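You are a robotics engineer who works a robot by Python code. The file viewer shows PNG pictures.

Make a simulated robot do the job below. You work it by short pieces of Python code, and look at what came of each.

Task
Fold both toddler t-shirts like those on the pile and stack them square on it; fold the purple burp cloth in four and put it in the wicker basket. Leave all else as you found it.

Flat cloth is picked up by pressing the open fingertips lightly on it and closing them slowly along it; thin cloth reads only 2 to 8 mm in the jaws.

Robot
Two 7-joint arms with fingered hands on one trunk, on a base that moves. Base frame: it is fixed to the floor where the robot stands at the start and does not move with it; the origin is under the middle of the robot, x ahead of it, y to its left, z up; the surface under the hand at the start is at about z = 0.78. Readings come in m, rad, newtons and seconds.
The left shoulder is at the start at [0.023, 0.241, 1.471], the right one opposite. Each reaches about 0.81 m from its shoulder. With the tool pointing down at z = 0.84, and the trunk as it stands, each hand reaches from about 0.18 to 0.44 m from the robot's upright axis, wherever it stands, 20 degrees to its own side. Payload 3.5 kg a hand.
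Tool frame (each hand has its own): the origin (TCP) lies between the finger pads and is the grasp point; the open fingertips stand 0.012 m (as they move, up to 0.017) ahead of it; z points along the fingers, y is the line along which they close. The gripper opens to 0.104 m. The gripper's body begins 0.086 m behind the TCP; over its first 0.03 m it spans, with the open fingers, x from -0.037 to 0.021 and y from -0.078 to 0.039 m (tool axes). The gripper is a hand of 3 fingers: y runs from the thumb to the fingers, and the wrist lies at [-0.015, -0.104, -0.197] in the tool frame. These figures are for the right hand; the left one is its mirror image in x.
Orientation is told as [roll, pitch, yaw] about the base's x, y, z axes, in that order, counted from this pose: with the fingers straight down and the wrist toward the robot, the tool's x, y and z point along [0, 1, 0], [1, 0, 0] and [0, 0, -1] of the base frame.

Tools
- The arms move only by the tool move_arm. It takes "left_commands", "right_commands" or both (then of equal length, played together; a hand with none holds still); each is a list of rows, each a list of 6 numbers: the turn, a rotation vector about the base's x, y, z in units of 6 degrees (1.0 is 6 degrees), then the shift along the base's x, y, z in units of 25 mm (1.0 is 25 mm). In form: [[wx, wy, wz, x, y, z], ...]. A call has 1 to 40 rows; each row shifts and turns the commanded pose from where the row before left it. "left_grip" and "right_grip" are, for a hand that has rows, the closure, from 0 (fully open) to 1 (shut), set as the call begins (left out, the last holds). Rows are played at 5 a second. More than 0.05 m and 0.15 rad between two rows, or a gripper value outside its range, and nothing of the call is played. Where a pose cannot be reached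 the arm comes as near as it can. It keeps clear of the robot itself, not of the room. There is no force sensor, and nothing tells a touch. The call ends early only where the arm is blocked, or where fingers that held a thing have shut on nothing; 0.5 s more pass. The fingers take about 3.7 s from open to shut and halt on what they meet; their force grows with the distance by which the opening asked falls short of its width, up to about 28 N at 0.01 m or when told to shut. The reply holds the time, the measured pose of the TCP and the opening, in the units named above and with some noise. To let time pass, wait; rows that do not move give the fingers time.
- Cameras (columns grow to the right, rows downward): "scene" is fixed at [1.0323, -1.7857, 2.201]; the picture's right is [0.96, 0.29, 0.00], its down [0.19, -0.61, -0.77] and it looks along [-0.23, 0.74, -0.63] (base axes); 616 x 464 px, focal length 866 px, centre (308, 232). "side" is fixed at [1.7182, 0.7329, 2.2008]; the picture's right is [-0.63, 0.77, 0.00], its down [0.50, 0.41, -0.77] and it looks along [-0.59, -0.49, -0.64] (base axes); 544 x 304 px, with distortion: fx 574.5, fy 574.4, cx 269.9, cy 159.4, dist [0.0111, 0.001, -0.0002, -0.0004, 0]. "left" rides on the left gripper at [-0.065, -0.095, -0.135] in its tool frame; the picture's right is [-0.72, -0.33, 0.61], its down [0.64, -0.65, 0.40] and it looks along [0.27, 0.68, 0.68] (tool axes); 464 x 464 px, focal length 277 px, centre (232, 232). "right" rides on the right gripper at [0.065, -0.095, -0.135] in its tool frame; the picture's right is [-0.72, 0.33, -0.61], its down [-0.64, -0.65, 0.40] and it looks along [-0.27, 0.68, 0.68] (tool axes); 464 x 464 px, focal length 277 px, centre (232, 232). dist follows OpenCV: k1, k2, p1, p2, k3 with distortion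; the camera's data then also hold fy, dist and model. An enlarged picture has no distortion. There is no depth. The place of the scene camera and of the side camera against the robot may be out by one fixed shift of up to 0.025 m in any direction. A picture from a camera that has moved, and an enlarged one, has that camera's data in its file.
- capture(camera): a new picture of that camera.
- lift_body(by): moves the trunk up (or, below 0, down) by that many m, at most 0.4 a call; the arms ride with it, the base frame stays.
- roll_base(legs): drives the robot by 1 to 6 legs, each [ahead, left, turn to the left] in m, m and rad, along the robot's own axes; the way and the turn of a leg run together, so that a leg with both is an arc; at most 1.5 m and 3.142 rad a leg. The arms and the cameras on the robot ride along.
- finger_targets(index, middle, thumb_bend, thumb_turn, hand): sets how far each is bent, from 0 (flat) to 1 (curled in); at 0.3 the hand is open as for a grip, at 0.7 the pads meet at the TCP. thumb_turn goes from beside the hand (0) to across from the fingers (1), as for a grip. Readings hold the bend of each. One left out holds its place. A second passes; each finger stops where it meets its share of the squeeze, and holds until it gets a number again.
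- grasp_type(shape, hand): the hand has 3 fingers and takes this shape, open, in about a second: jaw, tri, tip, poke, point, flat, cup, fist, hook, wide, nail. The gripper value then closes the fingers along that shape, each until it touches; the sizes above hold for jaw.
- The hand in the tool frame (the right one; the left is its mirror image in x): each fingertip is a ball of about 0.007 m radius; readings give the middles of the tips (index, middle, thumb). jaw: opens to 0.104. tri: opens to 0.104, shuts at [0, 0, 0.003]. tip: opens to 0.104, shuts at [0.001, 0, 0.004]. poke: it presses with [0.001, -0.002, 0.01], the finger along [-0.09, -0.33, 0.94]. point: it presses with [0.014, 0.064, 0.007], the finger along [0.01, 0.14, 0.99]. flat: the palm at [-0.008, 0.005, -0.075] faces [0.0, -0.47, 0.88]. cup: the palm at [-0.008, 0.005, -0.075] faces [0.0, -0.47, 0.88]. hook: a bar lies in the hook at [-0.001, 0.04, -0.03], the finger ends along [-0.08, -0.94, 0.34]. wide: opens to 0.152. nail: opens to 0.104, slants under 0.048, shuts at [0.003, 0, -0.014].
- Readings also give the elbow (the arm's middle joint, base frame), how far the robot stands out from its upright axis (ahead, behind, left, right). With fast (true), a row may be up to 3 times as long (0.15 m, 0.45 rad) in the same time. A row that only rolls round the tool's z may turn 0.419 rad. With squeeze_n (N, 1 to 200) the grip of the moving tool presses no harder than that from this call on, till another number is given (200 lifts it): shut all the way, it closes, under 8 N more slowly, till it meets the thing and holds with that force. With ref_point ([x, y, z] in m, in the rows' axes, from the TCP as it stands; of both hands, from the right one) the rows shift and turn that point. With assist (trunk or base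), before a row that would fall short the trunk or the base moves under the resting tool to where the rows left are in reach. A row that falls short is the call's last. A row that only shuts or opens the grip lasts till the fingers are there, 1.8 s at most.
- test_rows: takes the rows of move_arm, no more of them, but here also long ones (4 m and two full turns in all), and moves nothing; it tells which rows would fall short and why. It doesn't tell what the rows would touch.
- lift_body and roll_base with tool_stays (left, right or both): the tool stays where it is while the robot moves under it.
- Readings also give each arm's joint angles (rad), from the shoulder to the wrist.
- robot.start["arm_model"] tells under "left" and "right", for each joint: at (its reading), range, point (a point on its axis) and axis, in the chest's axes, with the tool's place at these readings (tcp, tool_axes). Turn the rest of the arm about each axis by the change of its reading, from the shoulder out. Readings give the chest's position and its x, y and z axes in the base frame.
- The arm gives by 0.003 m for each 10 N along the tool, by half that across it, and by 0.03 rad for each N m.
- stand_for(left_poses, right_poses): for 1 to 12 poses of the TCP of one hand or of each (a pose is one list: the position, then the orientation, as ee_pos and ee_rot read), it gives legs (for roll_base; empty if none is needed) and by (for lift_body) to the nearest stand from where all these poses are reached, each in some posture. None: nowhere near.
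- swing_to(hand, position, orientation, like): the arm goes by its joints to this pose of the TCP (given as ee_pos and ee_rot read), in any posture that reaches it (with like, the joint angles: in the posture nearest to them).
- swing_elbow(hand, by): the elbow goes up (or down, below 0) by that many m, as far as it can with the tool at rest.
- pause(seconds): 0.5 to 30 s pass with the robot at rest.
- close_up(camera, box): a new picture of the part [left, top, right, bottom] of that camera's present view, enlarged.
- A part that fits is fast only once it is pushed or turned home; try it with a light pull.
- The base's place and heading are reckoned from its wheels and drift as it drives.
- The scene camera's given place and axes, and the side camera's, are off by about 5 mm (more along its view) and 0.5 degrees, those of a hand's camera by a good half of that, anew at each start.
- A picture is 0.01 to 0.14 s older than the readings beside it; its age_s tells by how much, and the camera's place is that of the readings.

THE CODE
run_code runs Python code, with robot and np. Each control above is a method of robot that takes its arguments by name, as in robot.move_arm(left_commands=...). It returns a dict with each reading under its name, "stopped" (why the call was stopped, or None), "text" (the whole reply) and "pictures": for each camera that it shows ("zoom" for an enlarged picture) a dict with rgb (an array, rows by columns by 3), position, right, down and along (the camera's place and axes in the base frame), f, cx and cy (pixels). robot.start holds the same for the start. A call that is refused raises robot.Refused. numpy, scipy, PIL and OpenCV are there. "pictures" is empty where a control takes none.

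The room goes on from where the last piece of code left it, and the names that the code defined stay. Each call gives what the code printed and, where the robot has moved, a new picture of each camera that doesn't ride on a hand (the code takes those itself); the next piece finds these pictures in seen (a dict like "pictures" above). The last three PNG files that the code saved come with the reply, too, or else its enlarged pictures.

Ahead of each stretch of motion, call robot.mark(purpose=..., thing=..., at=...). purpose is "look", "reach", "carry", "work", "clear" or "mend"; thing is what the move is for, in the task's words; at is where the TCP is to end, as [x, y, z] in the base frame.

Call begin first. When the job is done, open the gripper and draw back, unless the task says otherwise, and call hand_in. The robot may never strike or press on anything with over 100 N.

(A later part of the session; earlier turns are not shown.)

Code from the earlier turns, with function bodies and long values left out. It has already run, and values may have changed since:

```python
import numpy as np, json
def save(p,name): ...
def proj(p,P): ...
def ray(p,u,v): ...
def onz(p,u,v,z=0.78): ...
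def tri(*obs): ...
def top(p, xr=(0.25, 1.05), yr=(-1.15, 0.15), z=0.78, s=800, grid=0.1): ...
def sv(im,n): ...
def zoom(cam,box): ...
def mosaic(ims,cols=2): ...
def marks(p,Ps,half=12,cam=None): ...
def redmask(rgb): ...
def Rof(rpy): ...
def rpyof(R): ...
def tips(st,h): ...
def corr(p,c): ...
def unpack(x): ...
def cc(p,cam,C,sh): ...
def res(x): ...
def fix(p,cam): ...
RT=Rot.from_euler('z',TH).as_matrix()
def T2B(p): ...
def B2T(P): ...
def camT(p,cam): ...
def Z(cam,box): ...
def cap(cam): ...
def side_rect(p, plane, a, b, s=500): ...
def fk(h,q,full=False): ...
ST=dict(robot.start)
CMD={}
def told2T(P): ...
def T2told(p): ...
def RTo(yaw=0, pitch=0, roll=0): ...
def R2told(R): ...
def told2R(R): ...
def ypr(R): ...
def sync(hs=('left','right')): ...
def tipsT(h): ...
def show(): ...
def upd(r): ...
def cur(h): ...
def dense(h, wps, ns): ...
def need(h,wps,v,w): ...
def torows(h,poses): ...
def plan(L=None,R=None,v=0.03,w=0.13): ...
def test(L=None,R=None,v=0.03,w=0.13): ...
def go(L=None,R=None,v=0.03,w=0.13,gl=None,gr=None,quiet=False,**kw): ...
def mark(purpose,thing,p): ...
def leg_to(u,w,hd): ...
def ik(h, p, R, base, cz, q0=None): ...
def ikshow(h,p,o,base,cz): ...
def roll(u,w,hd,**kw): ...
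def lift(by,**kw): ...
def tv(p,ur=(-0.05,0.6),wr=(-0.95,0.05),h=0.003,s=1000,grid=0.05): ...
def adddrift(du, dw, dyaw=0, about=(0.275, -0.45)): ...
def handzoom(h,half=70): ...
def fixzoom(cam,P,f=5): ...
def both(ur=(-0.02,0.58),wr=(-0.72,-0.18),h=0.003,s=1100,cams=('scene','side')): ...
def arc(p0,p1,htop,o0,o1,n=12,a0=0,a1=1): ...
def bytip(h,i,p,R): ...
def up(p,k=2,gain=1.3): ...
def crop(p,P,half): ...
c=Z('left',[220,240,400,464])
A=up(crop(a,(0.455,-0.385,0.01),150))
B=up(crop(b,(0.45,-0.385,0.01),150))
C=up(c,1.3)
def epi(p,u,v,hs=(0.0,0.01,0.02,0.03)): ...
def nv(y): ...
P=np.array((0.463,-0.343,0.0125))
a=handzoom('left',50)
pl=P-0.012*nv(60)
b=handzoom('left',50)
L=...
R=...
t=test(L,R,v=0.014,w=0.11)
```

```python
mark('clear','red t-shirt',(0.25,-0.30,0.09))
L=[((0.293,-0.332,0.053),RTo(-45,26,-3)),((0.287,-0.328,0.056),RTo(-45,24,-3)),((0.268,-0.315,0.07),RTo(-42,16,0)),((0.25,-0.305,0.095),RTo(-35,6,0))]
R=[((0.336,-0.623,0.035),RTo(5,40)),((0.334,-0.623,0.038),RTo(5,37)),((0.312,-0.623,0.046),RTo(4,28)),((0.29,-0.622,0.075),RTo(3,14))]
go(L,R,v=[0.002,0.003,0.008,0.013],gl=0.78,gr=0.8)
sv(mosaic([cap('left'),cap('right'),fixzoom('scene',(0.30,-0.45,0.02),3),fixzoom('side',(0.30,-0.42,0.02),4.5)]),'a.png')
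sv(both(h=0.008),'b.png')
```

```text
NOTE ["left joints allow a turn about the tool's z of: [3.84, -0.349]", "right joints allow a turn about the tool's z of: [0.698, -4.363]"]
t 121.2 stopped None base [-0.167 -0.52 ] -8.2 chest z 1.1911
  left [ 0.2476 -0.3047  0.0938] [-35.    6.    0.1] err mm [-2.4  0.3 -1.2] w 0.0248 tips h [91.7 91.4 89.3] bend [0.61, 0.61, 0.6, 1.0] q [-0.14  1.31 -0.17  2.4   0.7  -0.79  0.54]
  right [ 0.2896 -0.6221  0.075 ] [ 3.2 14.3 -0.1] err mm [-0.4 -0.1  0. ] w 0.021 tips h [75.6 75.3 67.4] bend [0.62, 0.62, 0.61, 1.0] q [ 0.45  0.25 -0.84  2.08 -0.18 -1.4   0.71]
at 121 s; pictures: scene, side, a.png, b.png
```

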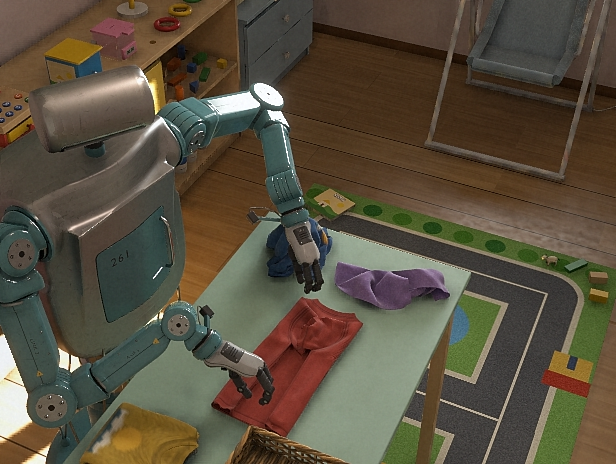

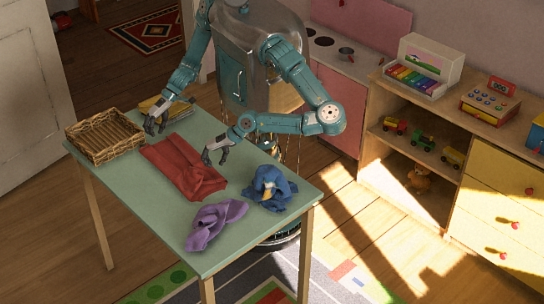

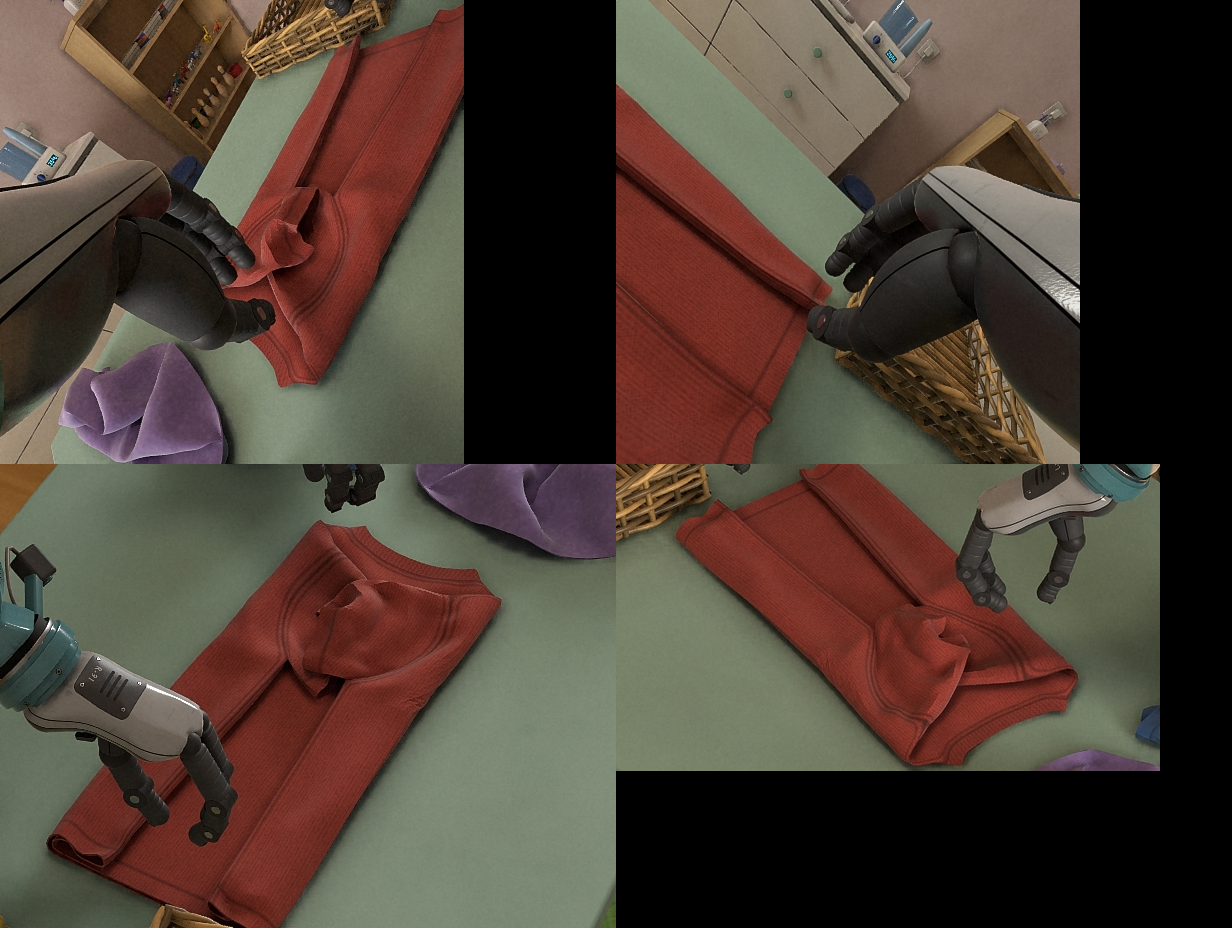

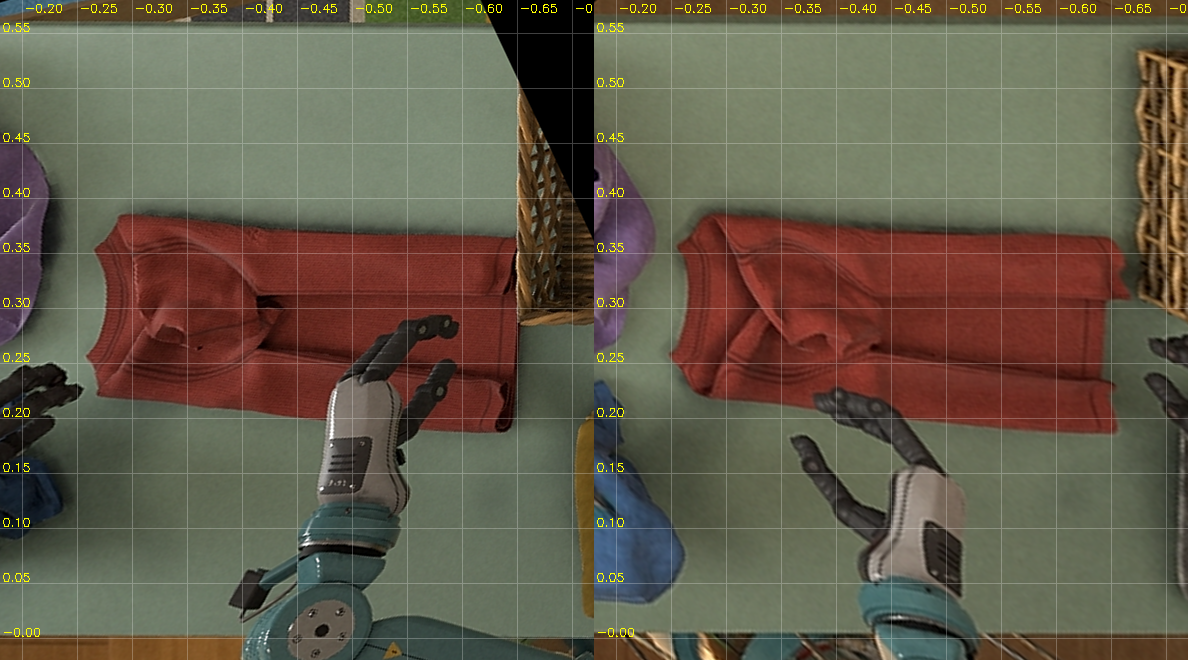

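```python
a=fixzoom('scene',(0.30,-0.34,0.02),6);b=fixzoom('side',(0.30,-0.34,0.02),6);c=Z('left',[215,165,365,315]);
A=up(a,1.3);B=up(crop(b,(0.30,-0.34,0.02),200),1.9);C=up(c,1.3)
sv(mosaic([A,B,C]),'a.png'); print(A['rgb'].shape,B['rgb'].shape)
sv(both((0.17,0.42),(-0.48,-0.22),0.006,2300),'b.png')
```

```text
(603, 801, 3) (581, 760, 3)
at 121 s; pictures: a.png, b.png
```

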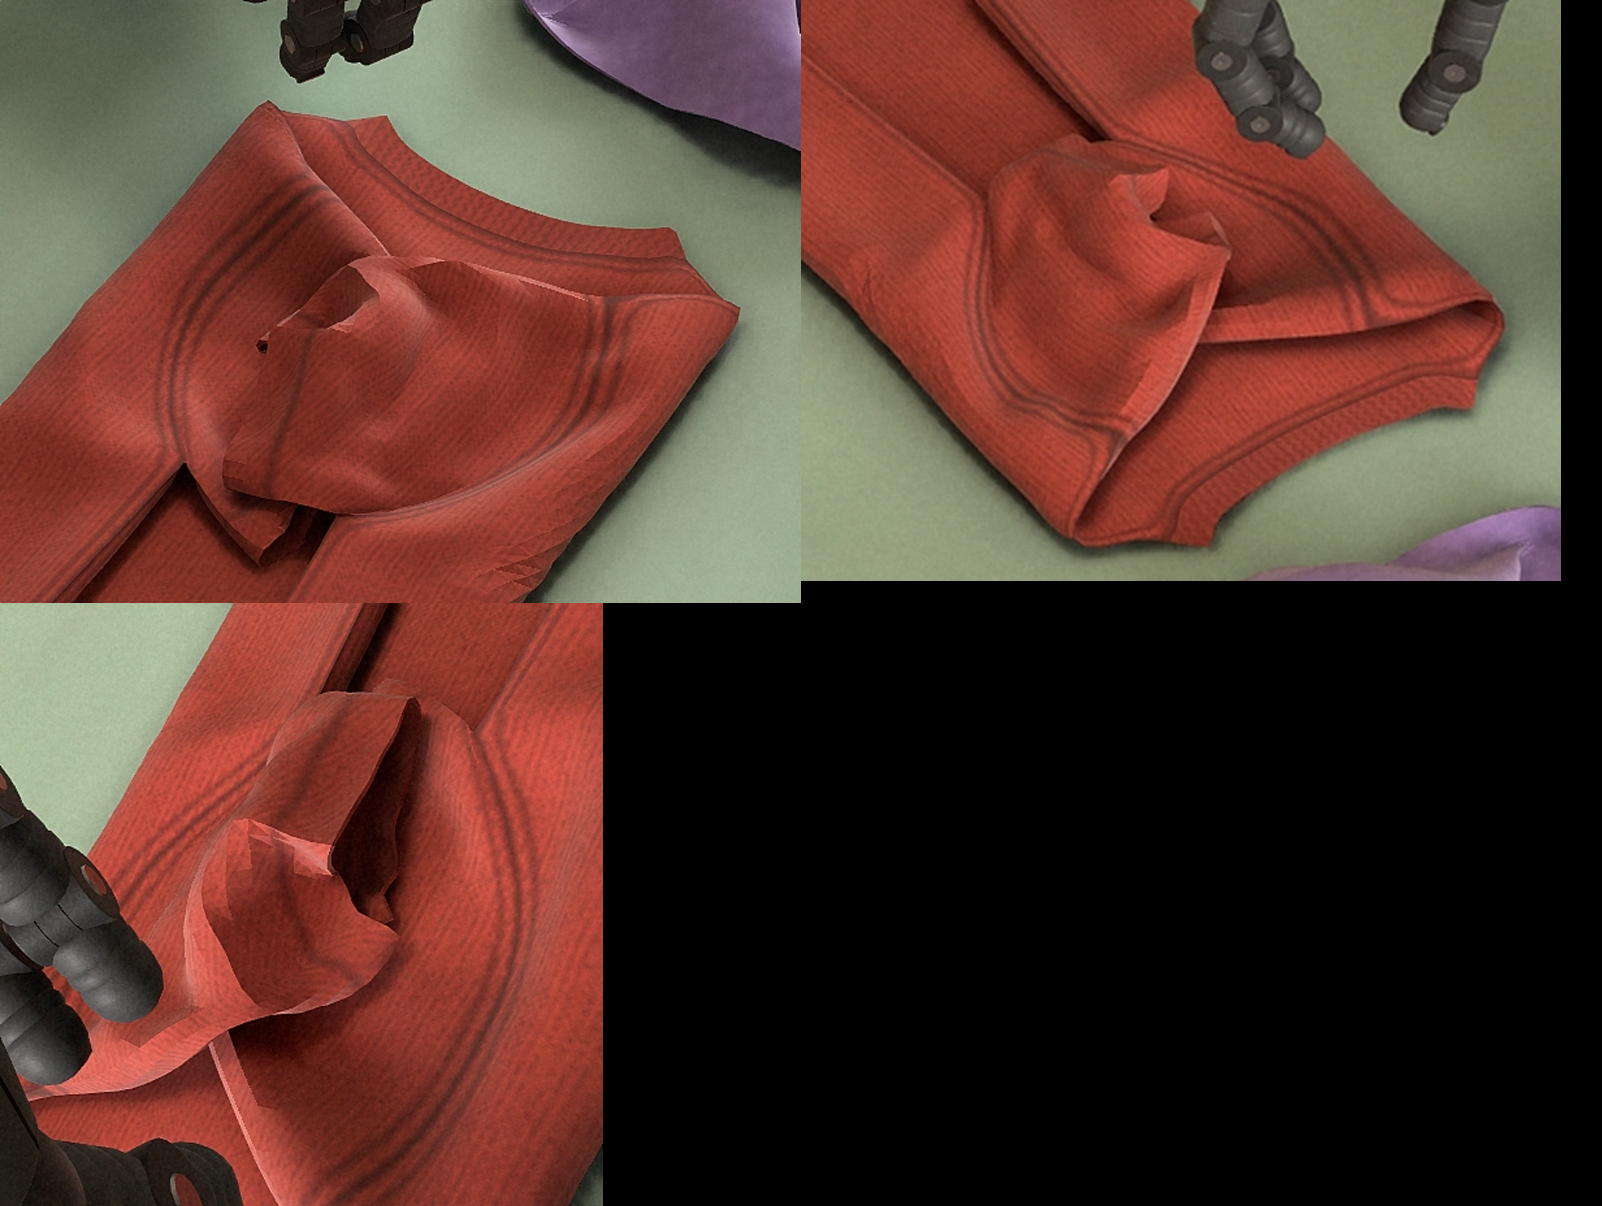

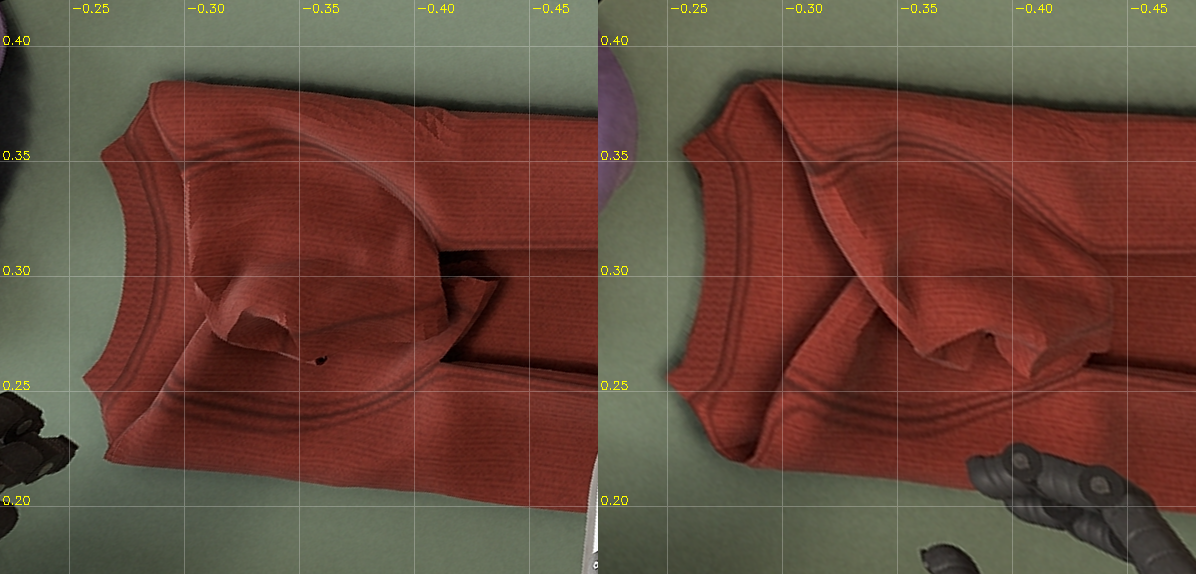

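```python
mark('work','red t-shirt',(0.284,-0.366,0.026))
L=[((0.28,-0.36,0.085),RTo(-70,0)),((0.287,-0.366,0.062),RTo(-80,0)),((0.281,-0.366,0.026),RTo(-80,0))]
t=test(L,None)
go(L,None,v=[0.02,0.012,0.006],gl=0.78)
a=fixzoom('scene',(0.29,-0.36,0.02),6)
mark('reach','red t-shirt',(0.305,-0.276,0.0125))
L=[((0.281,-0.366,0.06),RTo(-82,0)),((0.30,-0.29,0.068),RTo(-92,2)),((0.305,-0.275,0.045),RTo(-94,3))]
go(L,None,v=[0.012,0.02,0.012],gl=0.75)
sv(mosaic([a,cap('left'),fixzoom('scene',(0.29,-0.34,0.02),6),fixzoom('side',(0.29,-0.34,0.02),6)]),'a.png')
```

```text
TEST 9 every row is in reach
left fingertips at the last pose, as now bent (base frame): [[0.621, -0.486, 0.8], [0.638, -0.485, 0.8], [0.626, -0.447, 0.801]]
NOTE ["left joints allow a turn about the tool's z of: [2.967, -2.443]"]
t 124.6 stopped None base [-0.167 -0.52 ] -8.2 chest z 1.191
  left [ 0.2784 -0.3662  0.025 ] [-80.1   0.2   0.1] err mm [-2.6 -0.2 -1. ] w 0.0248 tips h [20.9 20.6 22.5] bend [0.61, 0.61, 0.6, 1.0] q [ 0.53  0.92 -0.68  1.88  1.35 -1.06 -0.71]
  right [ 0.2896 -0.6222  0.0749] [ 3.1 14.4 -0.1] err mm [-0.4 -0.2 -0.1] w 0.021 tips h [75.6 75.3 67.3] bend [0.62, 0.62, 0.61, 1.0] q [ 0.45  0.25 -0.84  2.08 -0.18 -1.4   0.72]
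NOTE ["left joints allow a turn about the tool's z of: [2.269, -2.618]"]
t 127.1 stopped None base [-0.167 -0.52 ] -8.2 chest z 1.191
  left [ 0.302  -0.2749  0.0435] [-94.2   3.2   0.1] err mm [-3.   0.1 -1.5] w 0.0267 tips h [40.1 40.7 39.4] bend [0.6, 0.6, 0.6, 1.0] q [ 0.57  1.01 -0.56  1.6   1.74 -1.29 -1.3 ]
  right [ 0.2897 -0.6221  0.0749] [ 3.1 14.4 -0.1] err mm [-0.3 -0.1 -0.1] w 0.021 tips h [75.6 75.3 67.3] bend [0.62, 0.62, 0.61, 1.0] q [ 0.45  0.25 -0.84  2.08 -0.18 -1.4   0.72]
at 127 s; pictures: scene, side, a.png
```

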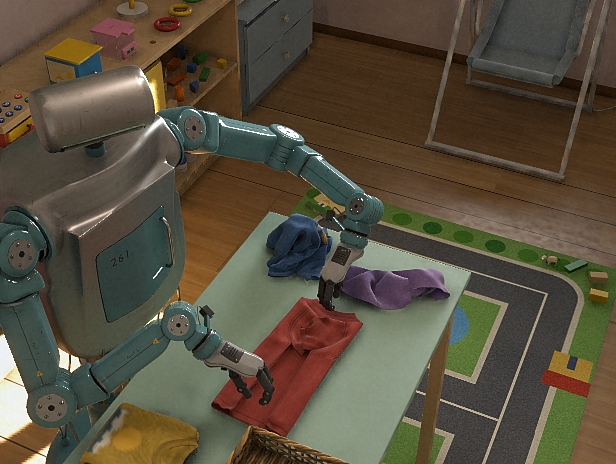

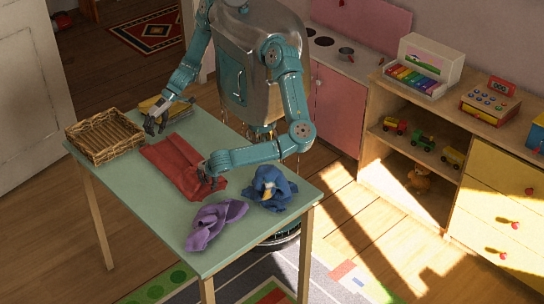

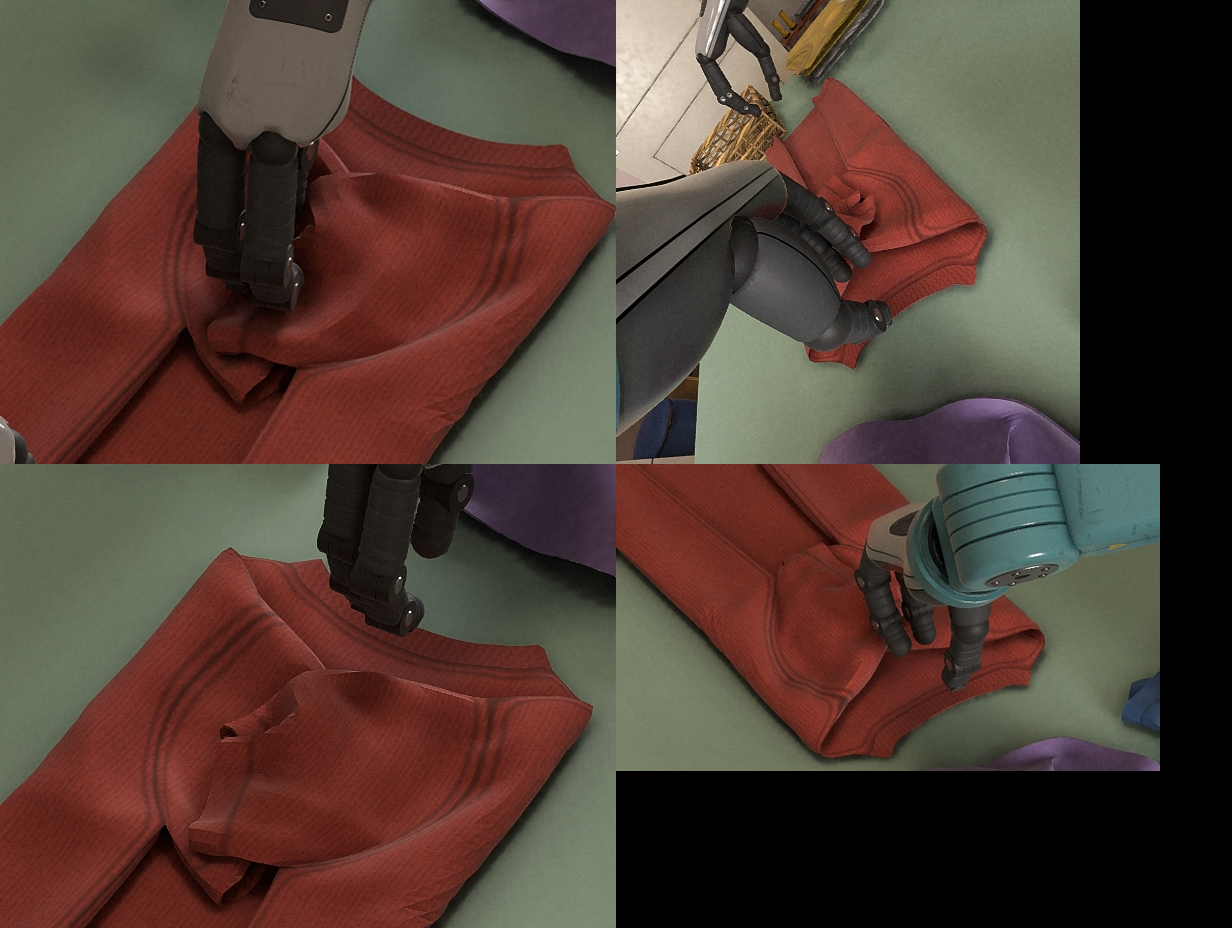

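```python
sync()
P=np.array((0.304,-0.2765,0.0125))
L=[(P+[0,0,0.008],RTo(-94,3)),(P,RTo(-94,3))]
R=[((0.19,-0.70,0.11),RTo(25,5)),((0.15,-0.72,0.12),RTo(35,0))]
go(L,R,v=[0.02,0.012],quiet=False)
a=handzoom('left',50)
pl=P+0.011*nv(-94)
mark('work','red t-shirt',pl)
go([(pl,RTo(-94,3))]*4,None,v=0.0025,gl=1)
print(ST['left_fingertips'])
b=handzoom('left',50)
go([((0.304,-0.284,0.035),RTo(-94,3)),((0.305,-0.268,0.07),RTo(-94,3))],None,v=0.009)
sv(mosaic([a,b,fixzoom('scene',(0.3,-0.33,0.03),4),fixzoom('side',(0.3,-0.33,0.03),5)]),'a.png')
sv(both(h=0.006),'b.png')
```

```text
NOTE ['right hand out of reach, approached as far as the arm can: row 10 (row 10: joint 4 at its end (1 is at the shoulder); short by 0.008 m and 0.035 rad)', "left joints allow a turn about the tool's z of: [2.269, -2.793]", "right joints allow a turn about the tool's z of: [0.0, -4.189]"]
t 129.5 stopped None base [-0.167 -0.52 ] -8.2 chest z 1.1911
  left [ 0.305  -0.2768  0.0144] [-93.9   2.9   0. ] err mm [ 1.  -0.3  1.9] w 0.0267 tips h [10.9 11.5 10.4] bend [0.6, 0.6, 0.6, 1.0] q [ 0.56  0.96 -0.59  1.52  1.7  -1.26 -1.35]
  right [ 0.168  -0.7121  0.1159] [30.9  1.6 -0.1] err mm [18.   7.9 -4.1] w 0.021 tips h [112.5 112.5 112.4] bend [0.62, 0.62, 0.61, 1.0] q [ 0.39  0.78 -0.57  2.51  0.66 -1.43  0.38]
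NOTE ["left joints allow a turn about the tool's z of: [2.269, -3.142]"]
t 131.6 stopped None base [-0.167 -0.52 ] -8.2 chest z 1.191
  left [ 0.3041 -0.288   0.0147] [-93.9   2.9   0. ] err mm [ 0.9 -0.6  2.2] w 0.0 tips h [10.7 10.4 11.2] bend [0.7, 0.72, 0.7, 1.0] q [ 0.57  0.94 -0.6   1.55  1.68 -1.25 -1.32]
  right [ 0.1681 -0.7118  0.1158] [30.8  1.6 -0.1] err mm [18.1  8.2 -4.2] w 0.021 tips h [112.4 112.4 112.3] bend [0.62, 0.62, 0.61, 1.0] q [ 0.39  0.78 -0.57  2.51  0.66 -1.43  0.38]
[[-0.0046, 0.0022, 0.0041], [0.0106, -0.0015, 0.0042], [0.0017, -0.0025, 0.0034]]
NOTE ["left joints allow a turn about the tool's z of: [2.269, -2.443]"]
t 133.7 stopped None base [-0.167 -0.52 ] -8.2 chest z 1.191
  left [ 0.3062 -0.2689  0.0724] [-93.9   2.9   0. ] err mm [ 1.2 -0.9  2.4] w 0.0 tips h [69.2 69.1 70.8] bend [0.7, 0.71, 0.72, 1.0] q [ 0.61  1.03 -0.54  1.63  1.75 -1.34 -1.25]
  right [ 0.1682 -0.7118  0.1158] [30.8  1.6 -0.1] err mm [18.2  8.2 -4.2] w 0.021 tips h [112.4 112.4 112.3] bend [0.62, 0.62, 0.61, 1.0] q [ 0.39  0.78 -0.57  2.51  0.66 -1.43  0.38]
at 134 s; pictures: scene, side, a.png, b.png
```

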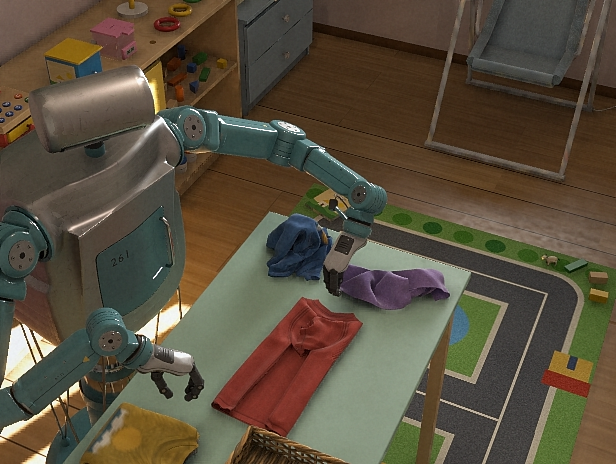

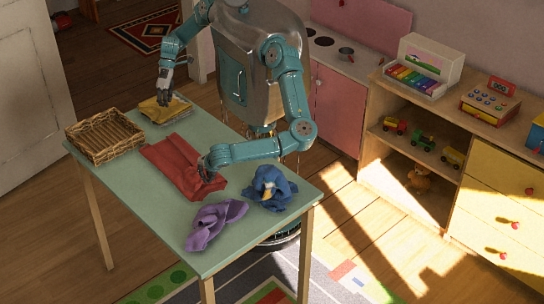

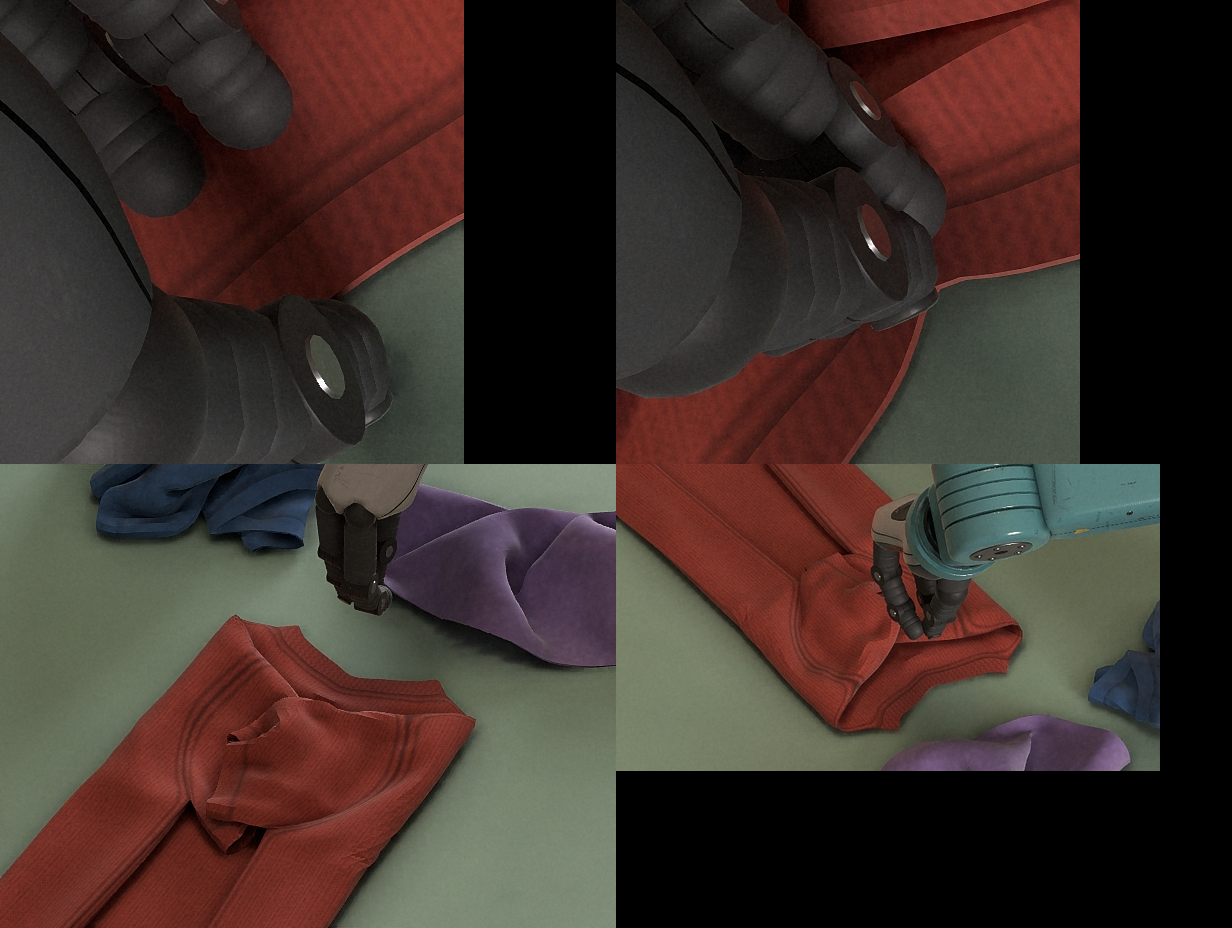

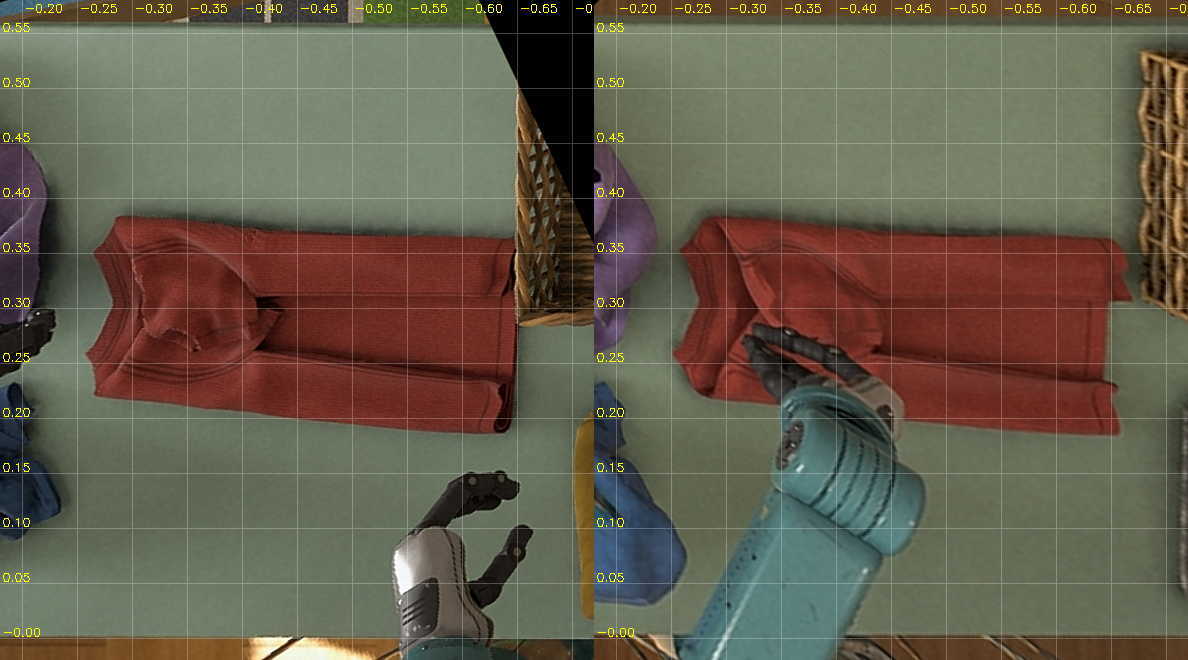

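```python
sync(('right',))
def err(h): return told2T(ST[h+'_ee_pos'])-told2T(CMD[h][0])
e0=err('left'); print(e0)
CMD['left']=(CMD['left'][0]+RT@e0,CMD['left'][1])
P=np.array((0.301,-0.2855,0.0115))
mark('mend','red t-shirt',P)
go([((0.302,-0.278,0.045),RTo(-94,2)),(P+[0,0.004,0.009],RTo(-94,2)),(P,RTo(-94,2))],None,v=[0.006,0.007,0.003],gl=0.7)
sv(mosaic([handzoom('left',50),fixzoom('side',(0.3,-0.29,0.02),6)]),'a.png')
```

```text
[ 0.00116699 -0.000865    0.0024    ]
NOTE ["left joints allow a turn about the tool's z of: [2.269, -3.316]"]
t 136.6 stopped None base [-0.167 -0.52 ] -8.2 chest z 1.1916
  left [ 0.3009 -0.285   0.0138] [-93.8   1.7   0. ] err mm [-0.1  0.5  2.3] w 0.0329 tips h [10.8 10.6  9.6] bend [0.59, 0.58, 0.57, 1.0] q [ 0.57  0.96 -0.62  1.56  1.67 -1.24 -1.3 ]
  right [ 0.1679 -0.7117  0.1159] [30.8  1.6 -0.1] err mm [-0.3  0.1  0.1] w 0.021 tips h [112.5 112.5 112.4] bend [0.62, 0.62, 0.61, 1.0] q [ 0.39  0.78 -0.57  2.51  0.65 -1.43  0.38]
at 137 s; pictures: scene, side, a.png
```

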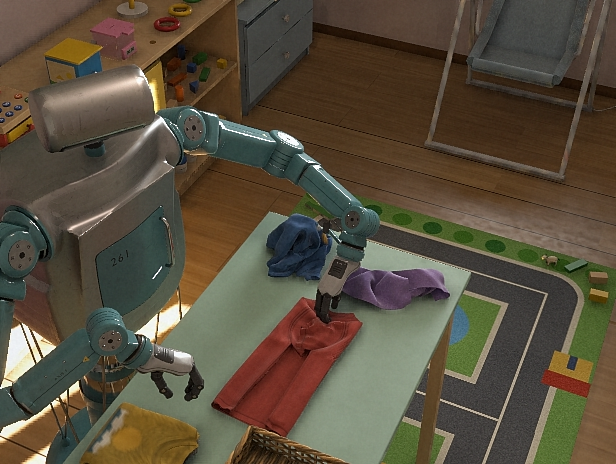

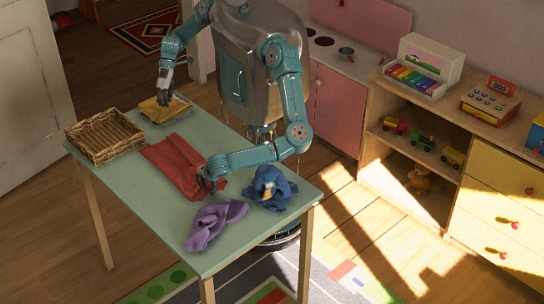

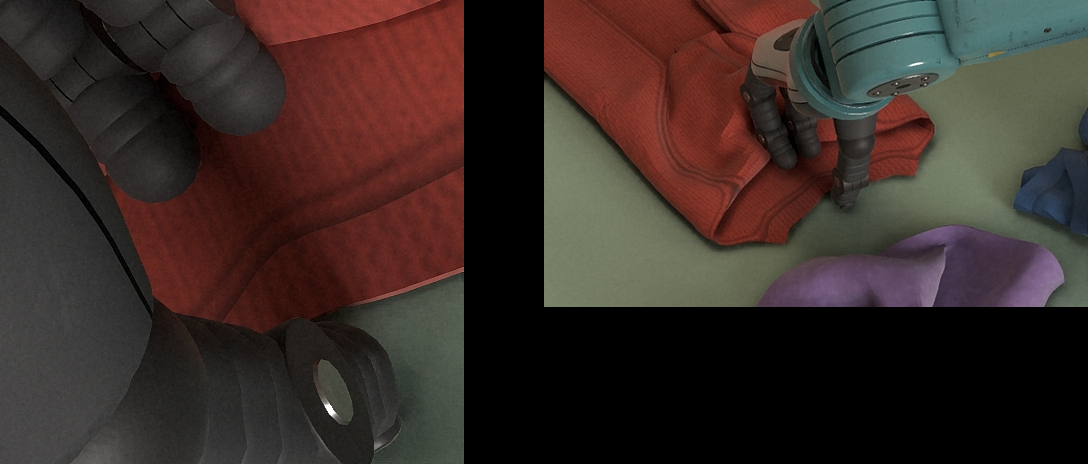

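```python
pl=P+0.013*nv(-94)
go([(pl,RTo(-94,2))]*4,None,v=0.0025,gl=1)
print(ST['left_fingertips'])
a=handzoom('left',50);b=fixzoom('side',(0.3,-0.29,0.02),6)
go([(pl+[0,0.003,0.018],RTo(-94,2))],None,v=0.006)
sv(mosaic([a,b,handzoom('left',80),fixzoom('side',(0.3,-0.29,0.02),6)]),'a.png')
```

```text
NOTE ["left joints allow a turn about the tool's z of: [2.269, -3.142]"]
t 138.9 stopped None base [-0.167 -0.52 ] -8.2 chest z 1.1914
  left [ 0.2999 -0.2982  0.014 ] [-93.9   1.8   0.1] err mm [-0.2  0.2  2.5] w 0.0 tips h [ 9.8 10.5 10.6] bend [0.7, 0.71, 0.7, 1.0] q [ 0.57  0.94 -0.63  1.59  1.65 -1.23 -1.27]
  right [ 0.168  -0.7117  0.1159] [30.8  1.6 -0.1] err mm [-0.2  0.1  0.1] w 0.021 tips h [112.5 112.5 112.4] bend [0.62, 0.62, 0.61, 1.0] q [ 0.39  0.78 -0.57  2.51  0.65 -1.43  0.38]
[[-0.0062, 0.0013, 0.0042], [0.0083, 0.0008, 0.0035], [0.0006, -0.0101, 0.0031]]
NOTE ["left joints allow a turn about the tool's z of: [2.269, -2.618]"]
t 140.5 stopped None base [-0.167 -0.52 ] -8.2 chest z 1.1914
  left [ 0.2991 -0.2956  0.0294] [-93.9   1.8  -0.1] err mm [-1.  -0.1 -0.1] w 0.0 tips h [26.7 25.7 27.6] bend [0.72, 0.72, 0.7, 1.0] q [ 0.58  0.96 -0.61  1.62  1.66 -1.25 -1.24]
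  right [ 0.1681 -0.7118  0.1159] [30.8  1.6 -0.1] err mm [-0.1 -0.   0.1] w 0.021 tips h [112.5 112.5 112.4] bend [0.62, 0.62, 0.61, 1.0] q [ 0.39  0.78 -0.57  2.51  0.65 -1.43  0.38]
at 141 s; pictures: scene, side, a.png
```

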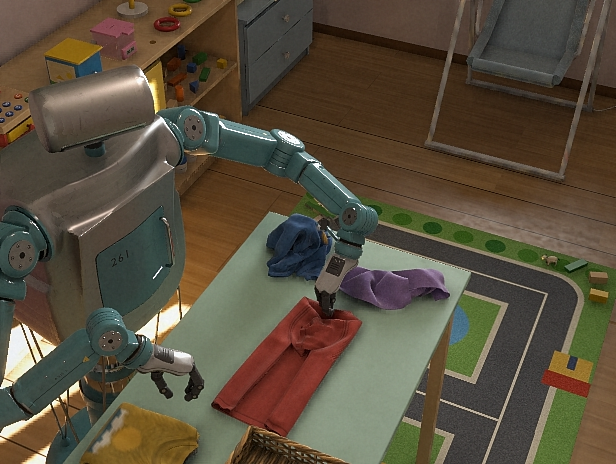

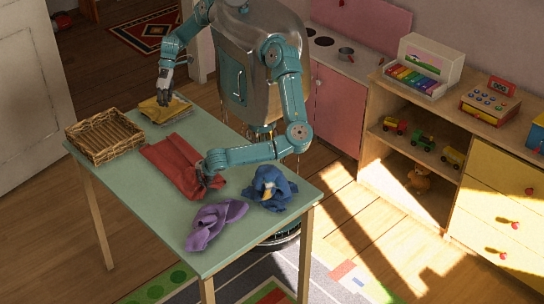

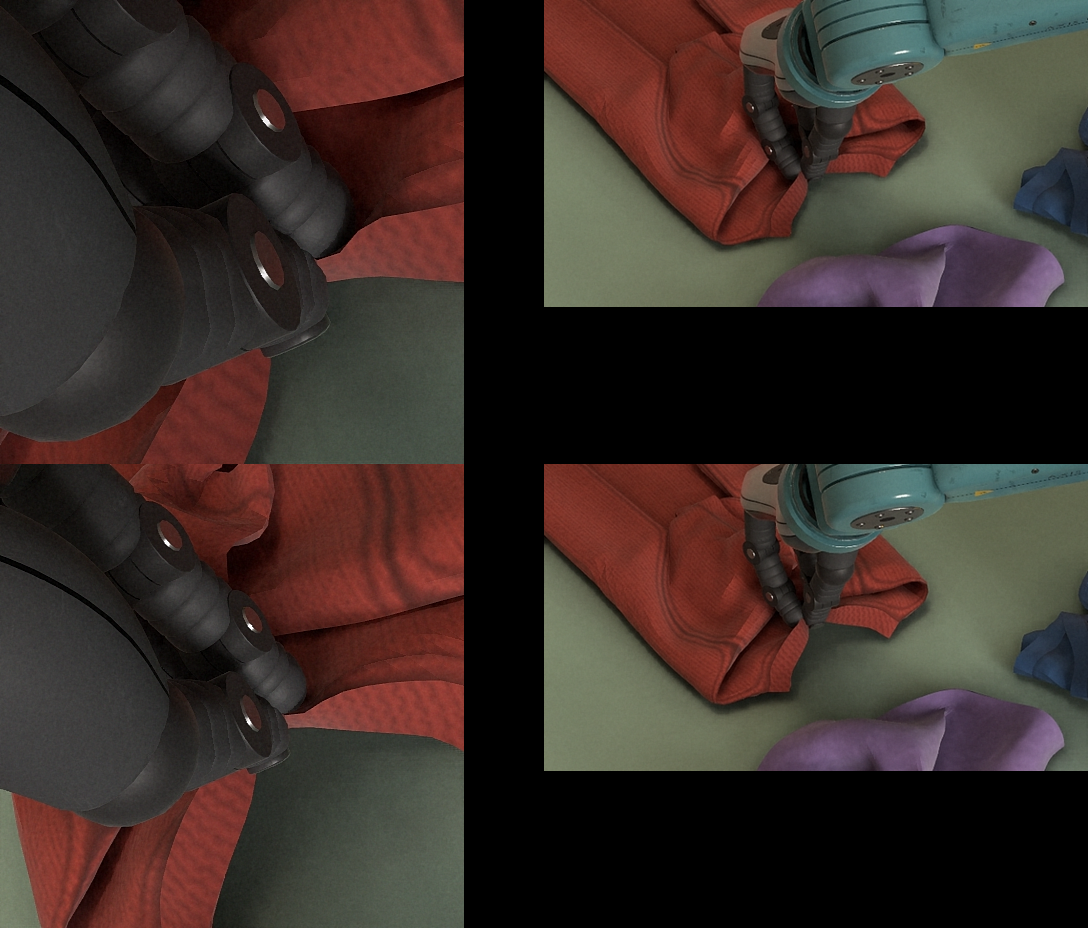

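```python
mark('work','red t-shirt',(0.279,-0.588,0.05))
L=[((0.301,-0.287,0.07),RTo(-94,4)),((0.298,-0.322,0.115),RTo(-94,0)),((0.294,-0.375,0.142),RTo(-94,-6)),((0.29,-0.43,0.148),RTo(-94,-12))]
t=test(L+[((0.279,-0.588,0.05),RTo(-94,-30))],None)
go(L,None,v=0.016)
sv(mosaic([cap('left'),cap('right'),fixzoom('scene',(0.29,-0.48,0.06),3),fixzoom('side',(0.29,-0.45,0.07),4)]),'a.png')
sv(both(h=0.006),'b.png')
```

```text
TEST 15 every row is in reach
left fingertips at the last pose, as now bent (base frame): [[0.59, -0.682, 0.827], [0.607, -0.687, 0.825], [0.6, -0.68, 0.83]]
NOTE ["left joints allow a turn about the tool's z of: [2.793, -2.967]"]
t 143.9 stopped None base [-0.167 -0.52 ] -8.2 chest z 1.1914
  left [ 0.2893 -0.4308  0.1476] [-93.8 -12.3   0.1] err mm [-0.7 -0.8 -0.4] w 0.0 tips h [145.6 144.1 146.6] bend [0.72, 0.71, 0.7, 1.0] q [ 1.02  0.67 -0.83  1.91  1.35 -1.59 -0.5 ]
  right [ 0.1682 -0.7121  0.1157] [30.8  1.6 -0.1] err mm [ 0.  -0.3 -0.1] w 0.021 tips h [112.3 112.3 112.2] bend [0.62, 0.62, 0.61, 1.0] q [ 0.39  0.78 -0.57  2.51  0.65 -1.43  0.38]
at 145 s; pictures: scene, side, a.png, b.png
```

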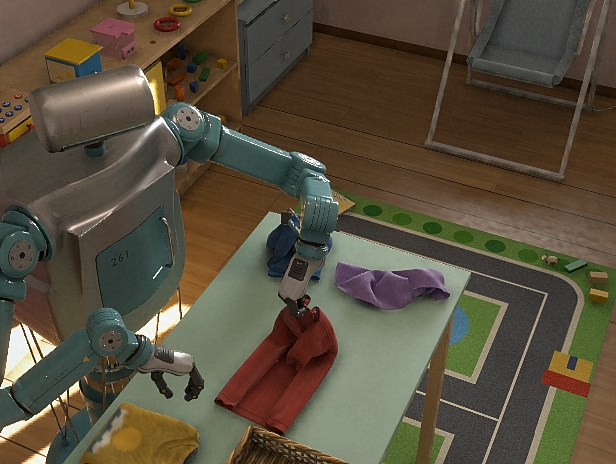

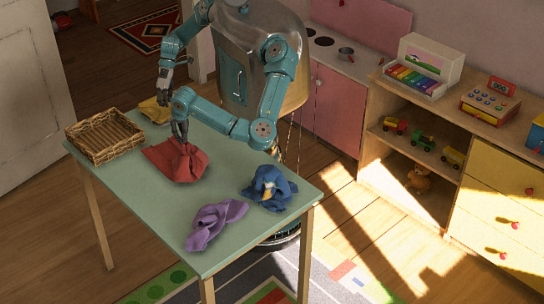

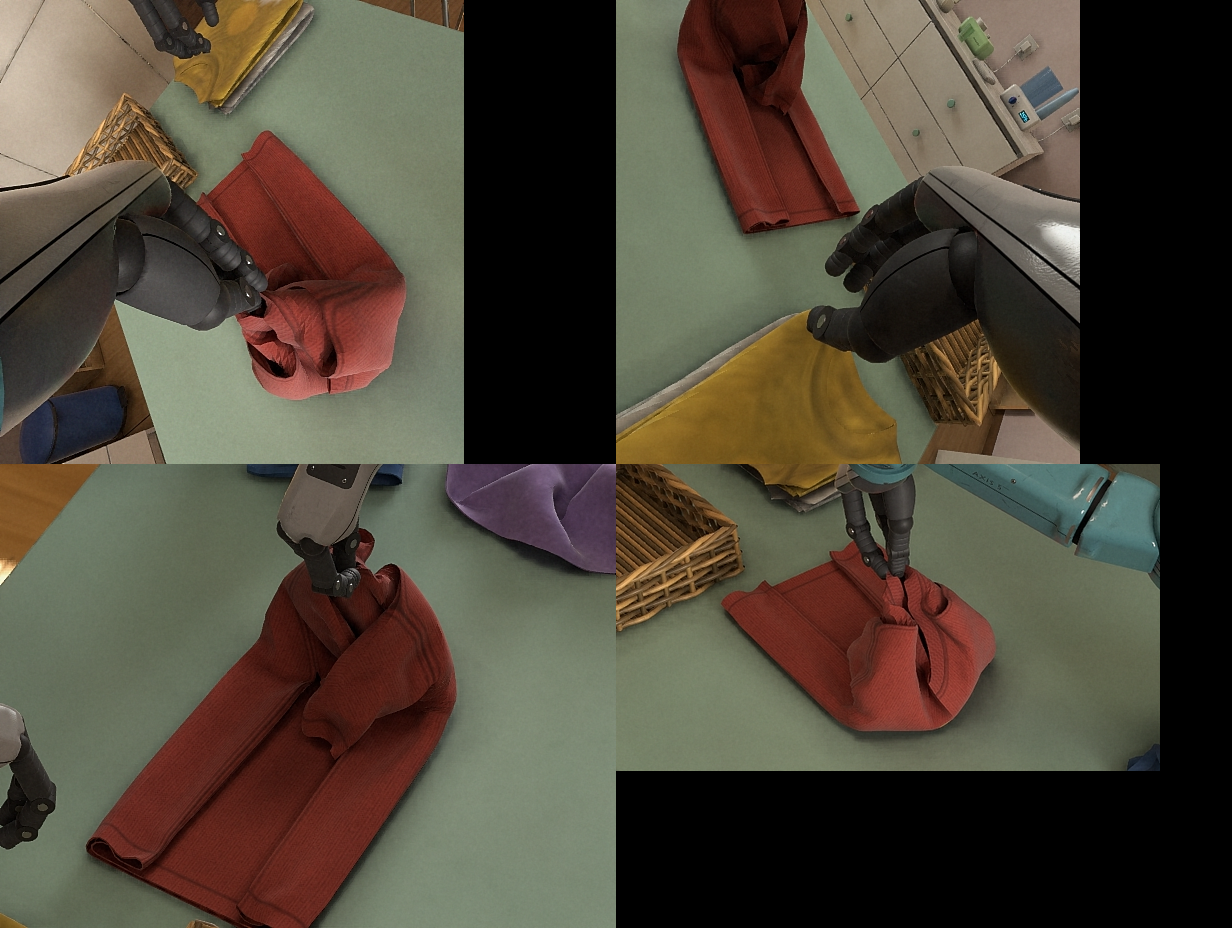

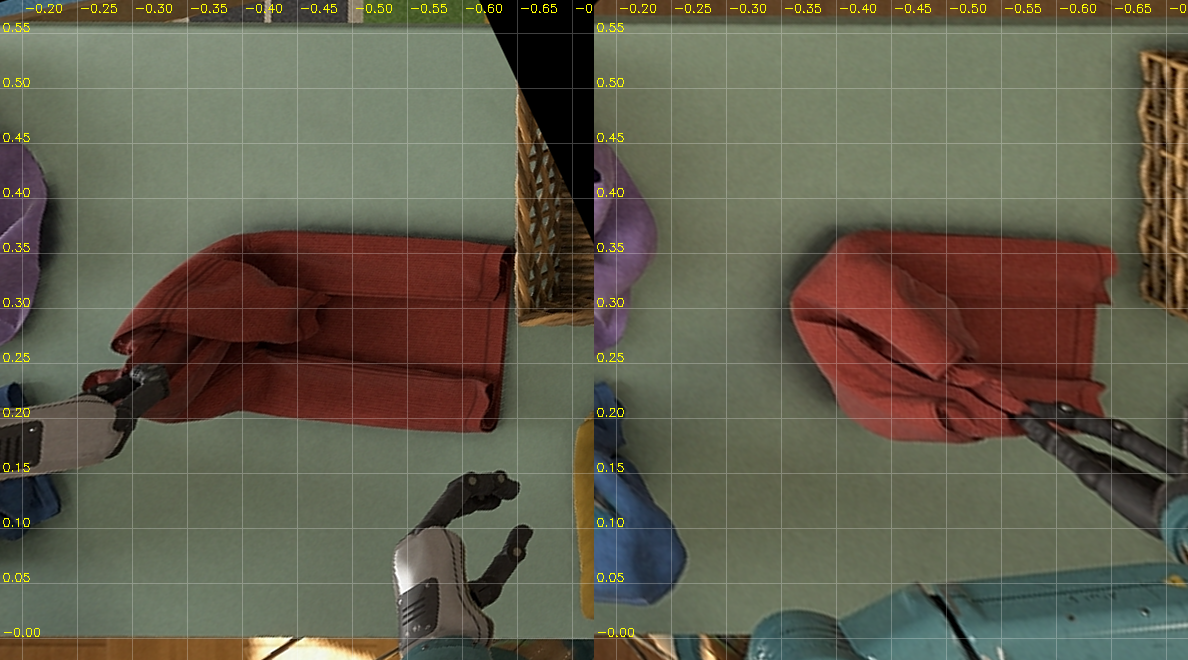

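```python
mark('mend','red t-shirt',(0.283,-0.276,0.018))
L=[((0.29,-0.375,0.143),RTo(-93,-6)),((0.288,-0.322,0.115),RTo(-92,0)),((0.285,-0.288,0.07),RTo(-91,2)),((0.283,-0.277,0.035),RTo(-90,0)),((0.283,-0.274,0.02),RTo(-90,-2))]
go(L,None,v=[0.016,0.016,0.016,0.012,0.008])
sv(mosaic([cap('left'),cap('right'),fixzoom('scene',(0.29,-0.42,0.02),3),fixzoom('side',(0.29,-0.40,0.02),4)]),'a.png')
sv(both(h=0.006),'b.png')
```

```text
NOTE ["left joints allow a turn about the tool's z of: [2.443, -3.142]"]
t 148.5 stopped None base [-0.167 -0.52 ] -8.2 chest z 1.1901
  left [ 0.2822 -0.2749  0.0198] [-90.  -2.   0.] err mm [-0.8 -0.9 -0.2] w 0.0 tips h [17.3 16.1 18.3] bend [0.72, 0.72, 0.7, 1.0] q [ 0.5   1.06 -0.61  1.72  1.62 -1.16 -1.15]
  right [ 0.1682 -0.7119  0.1154] [30.8  1.6 -0.1] err mm [ 0.  -0.1 -0.4] w 0.021 tips h [112.  112.  111.9] bend [0.62, 0.62, 0.61, 1.0] q [ 0.39  0.78 -0.57  2.51  0.66 -1.43  0.38]
at 150 s; pictures: scene, side, a.png, b.png
```

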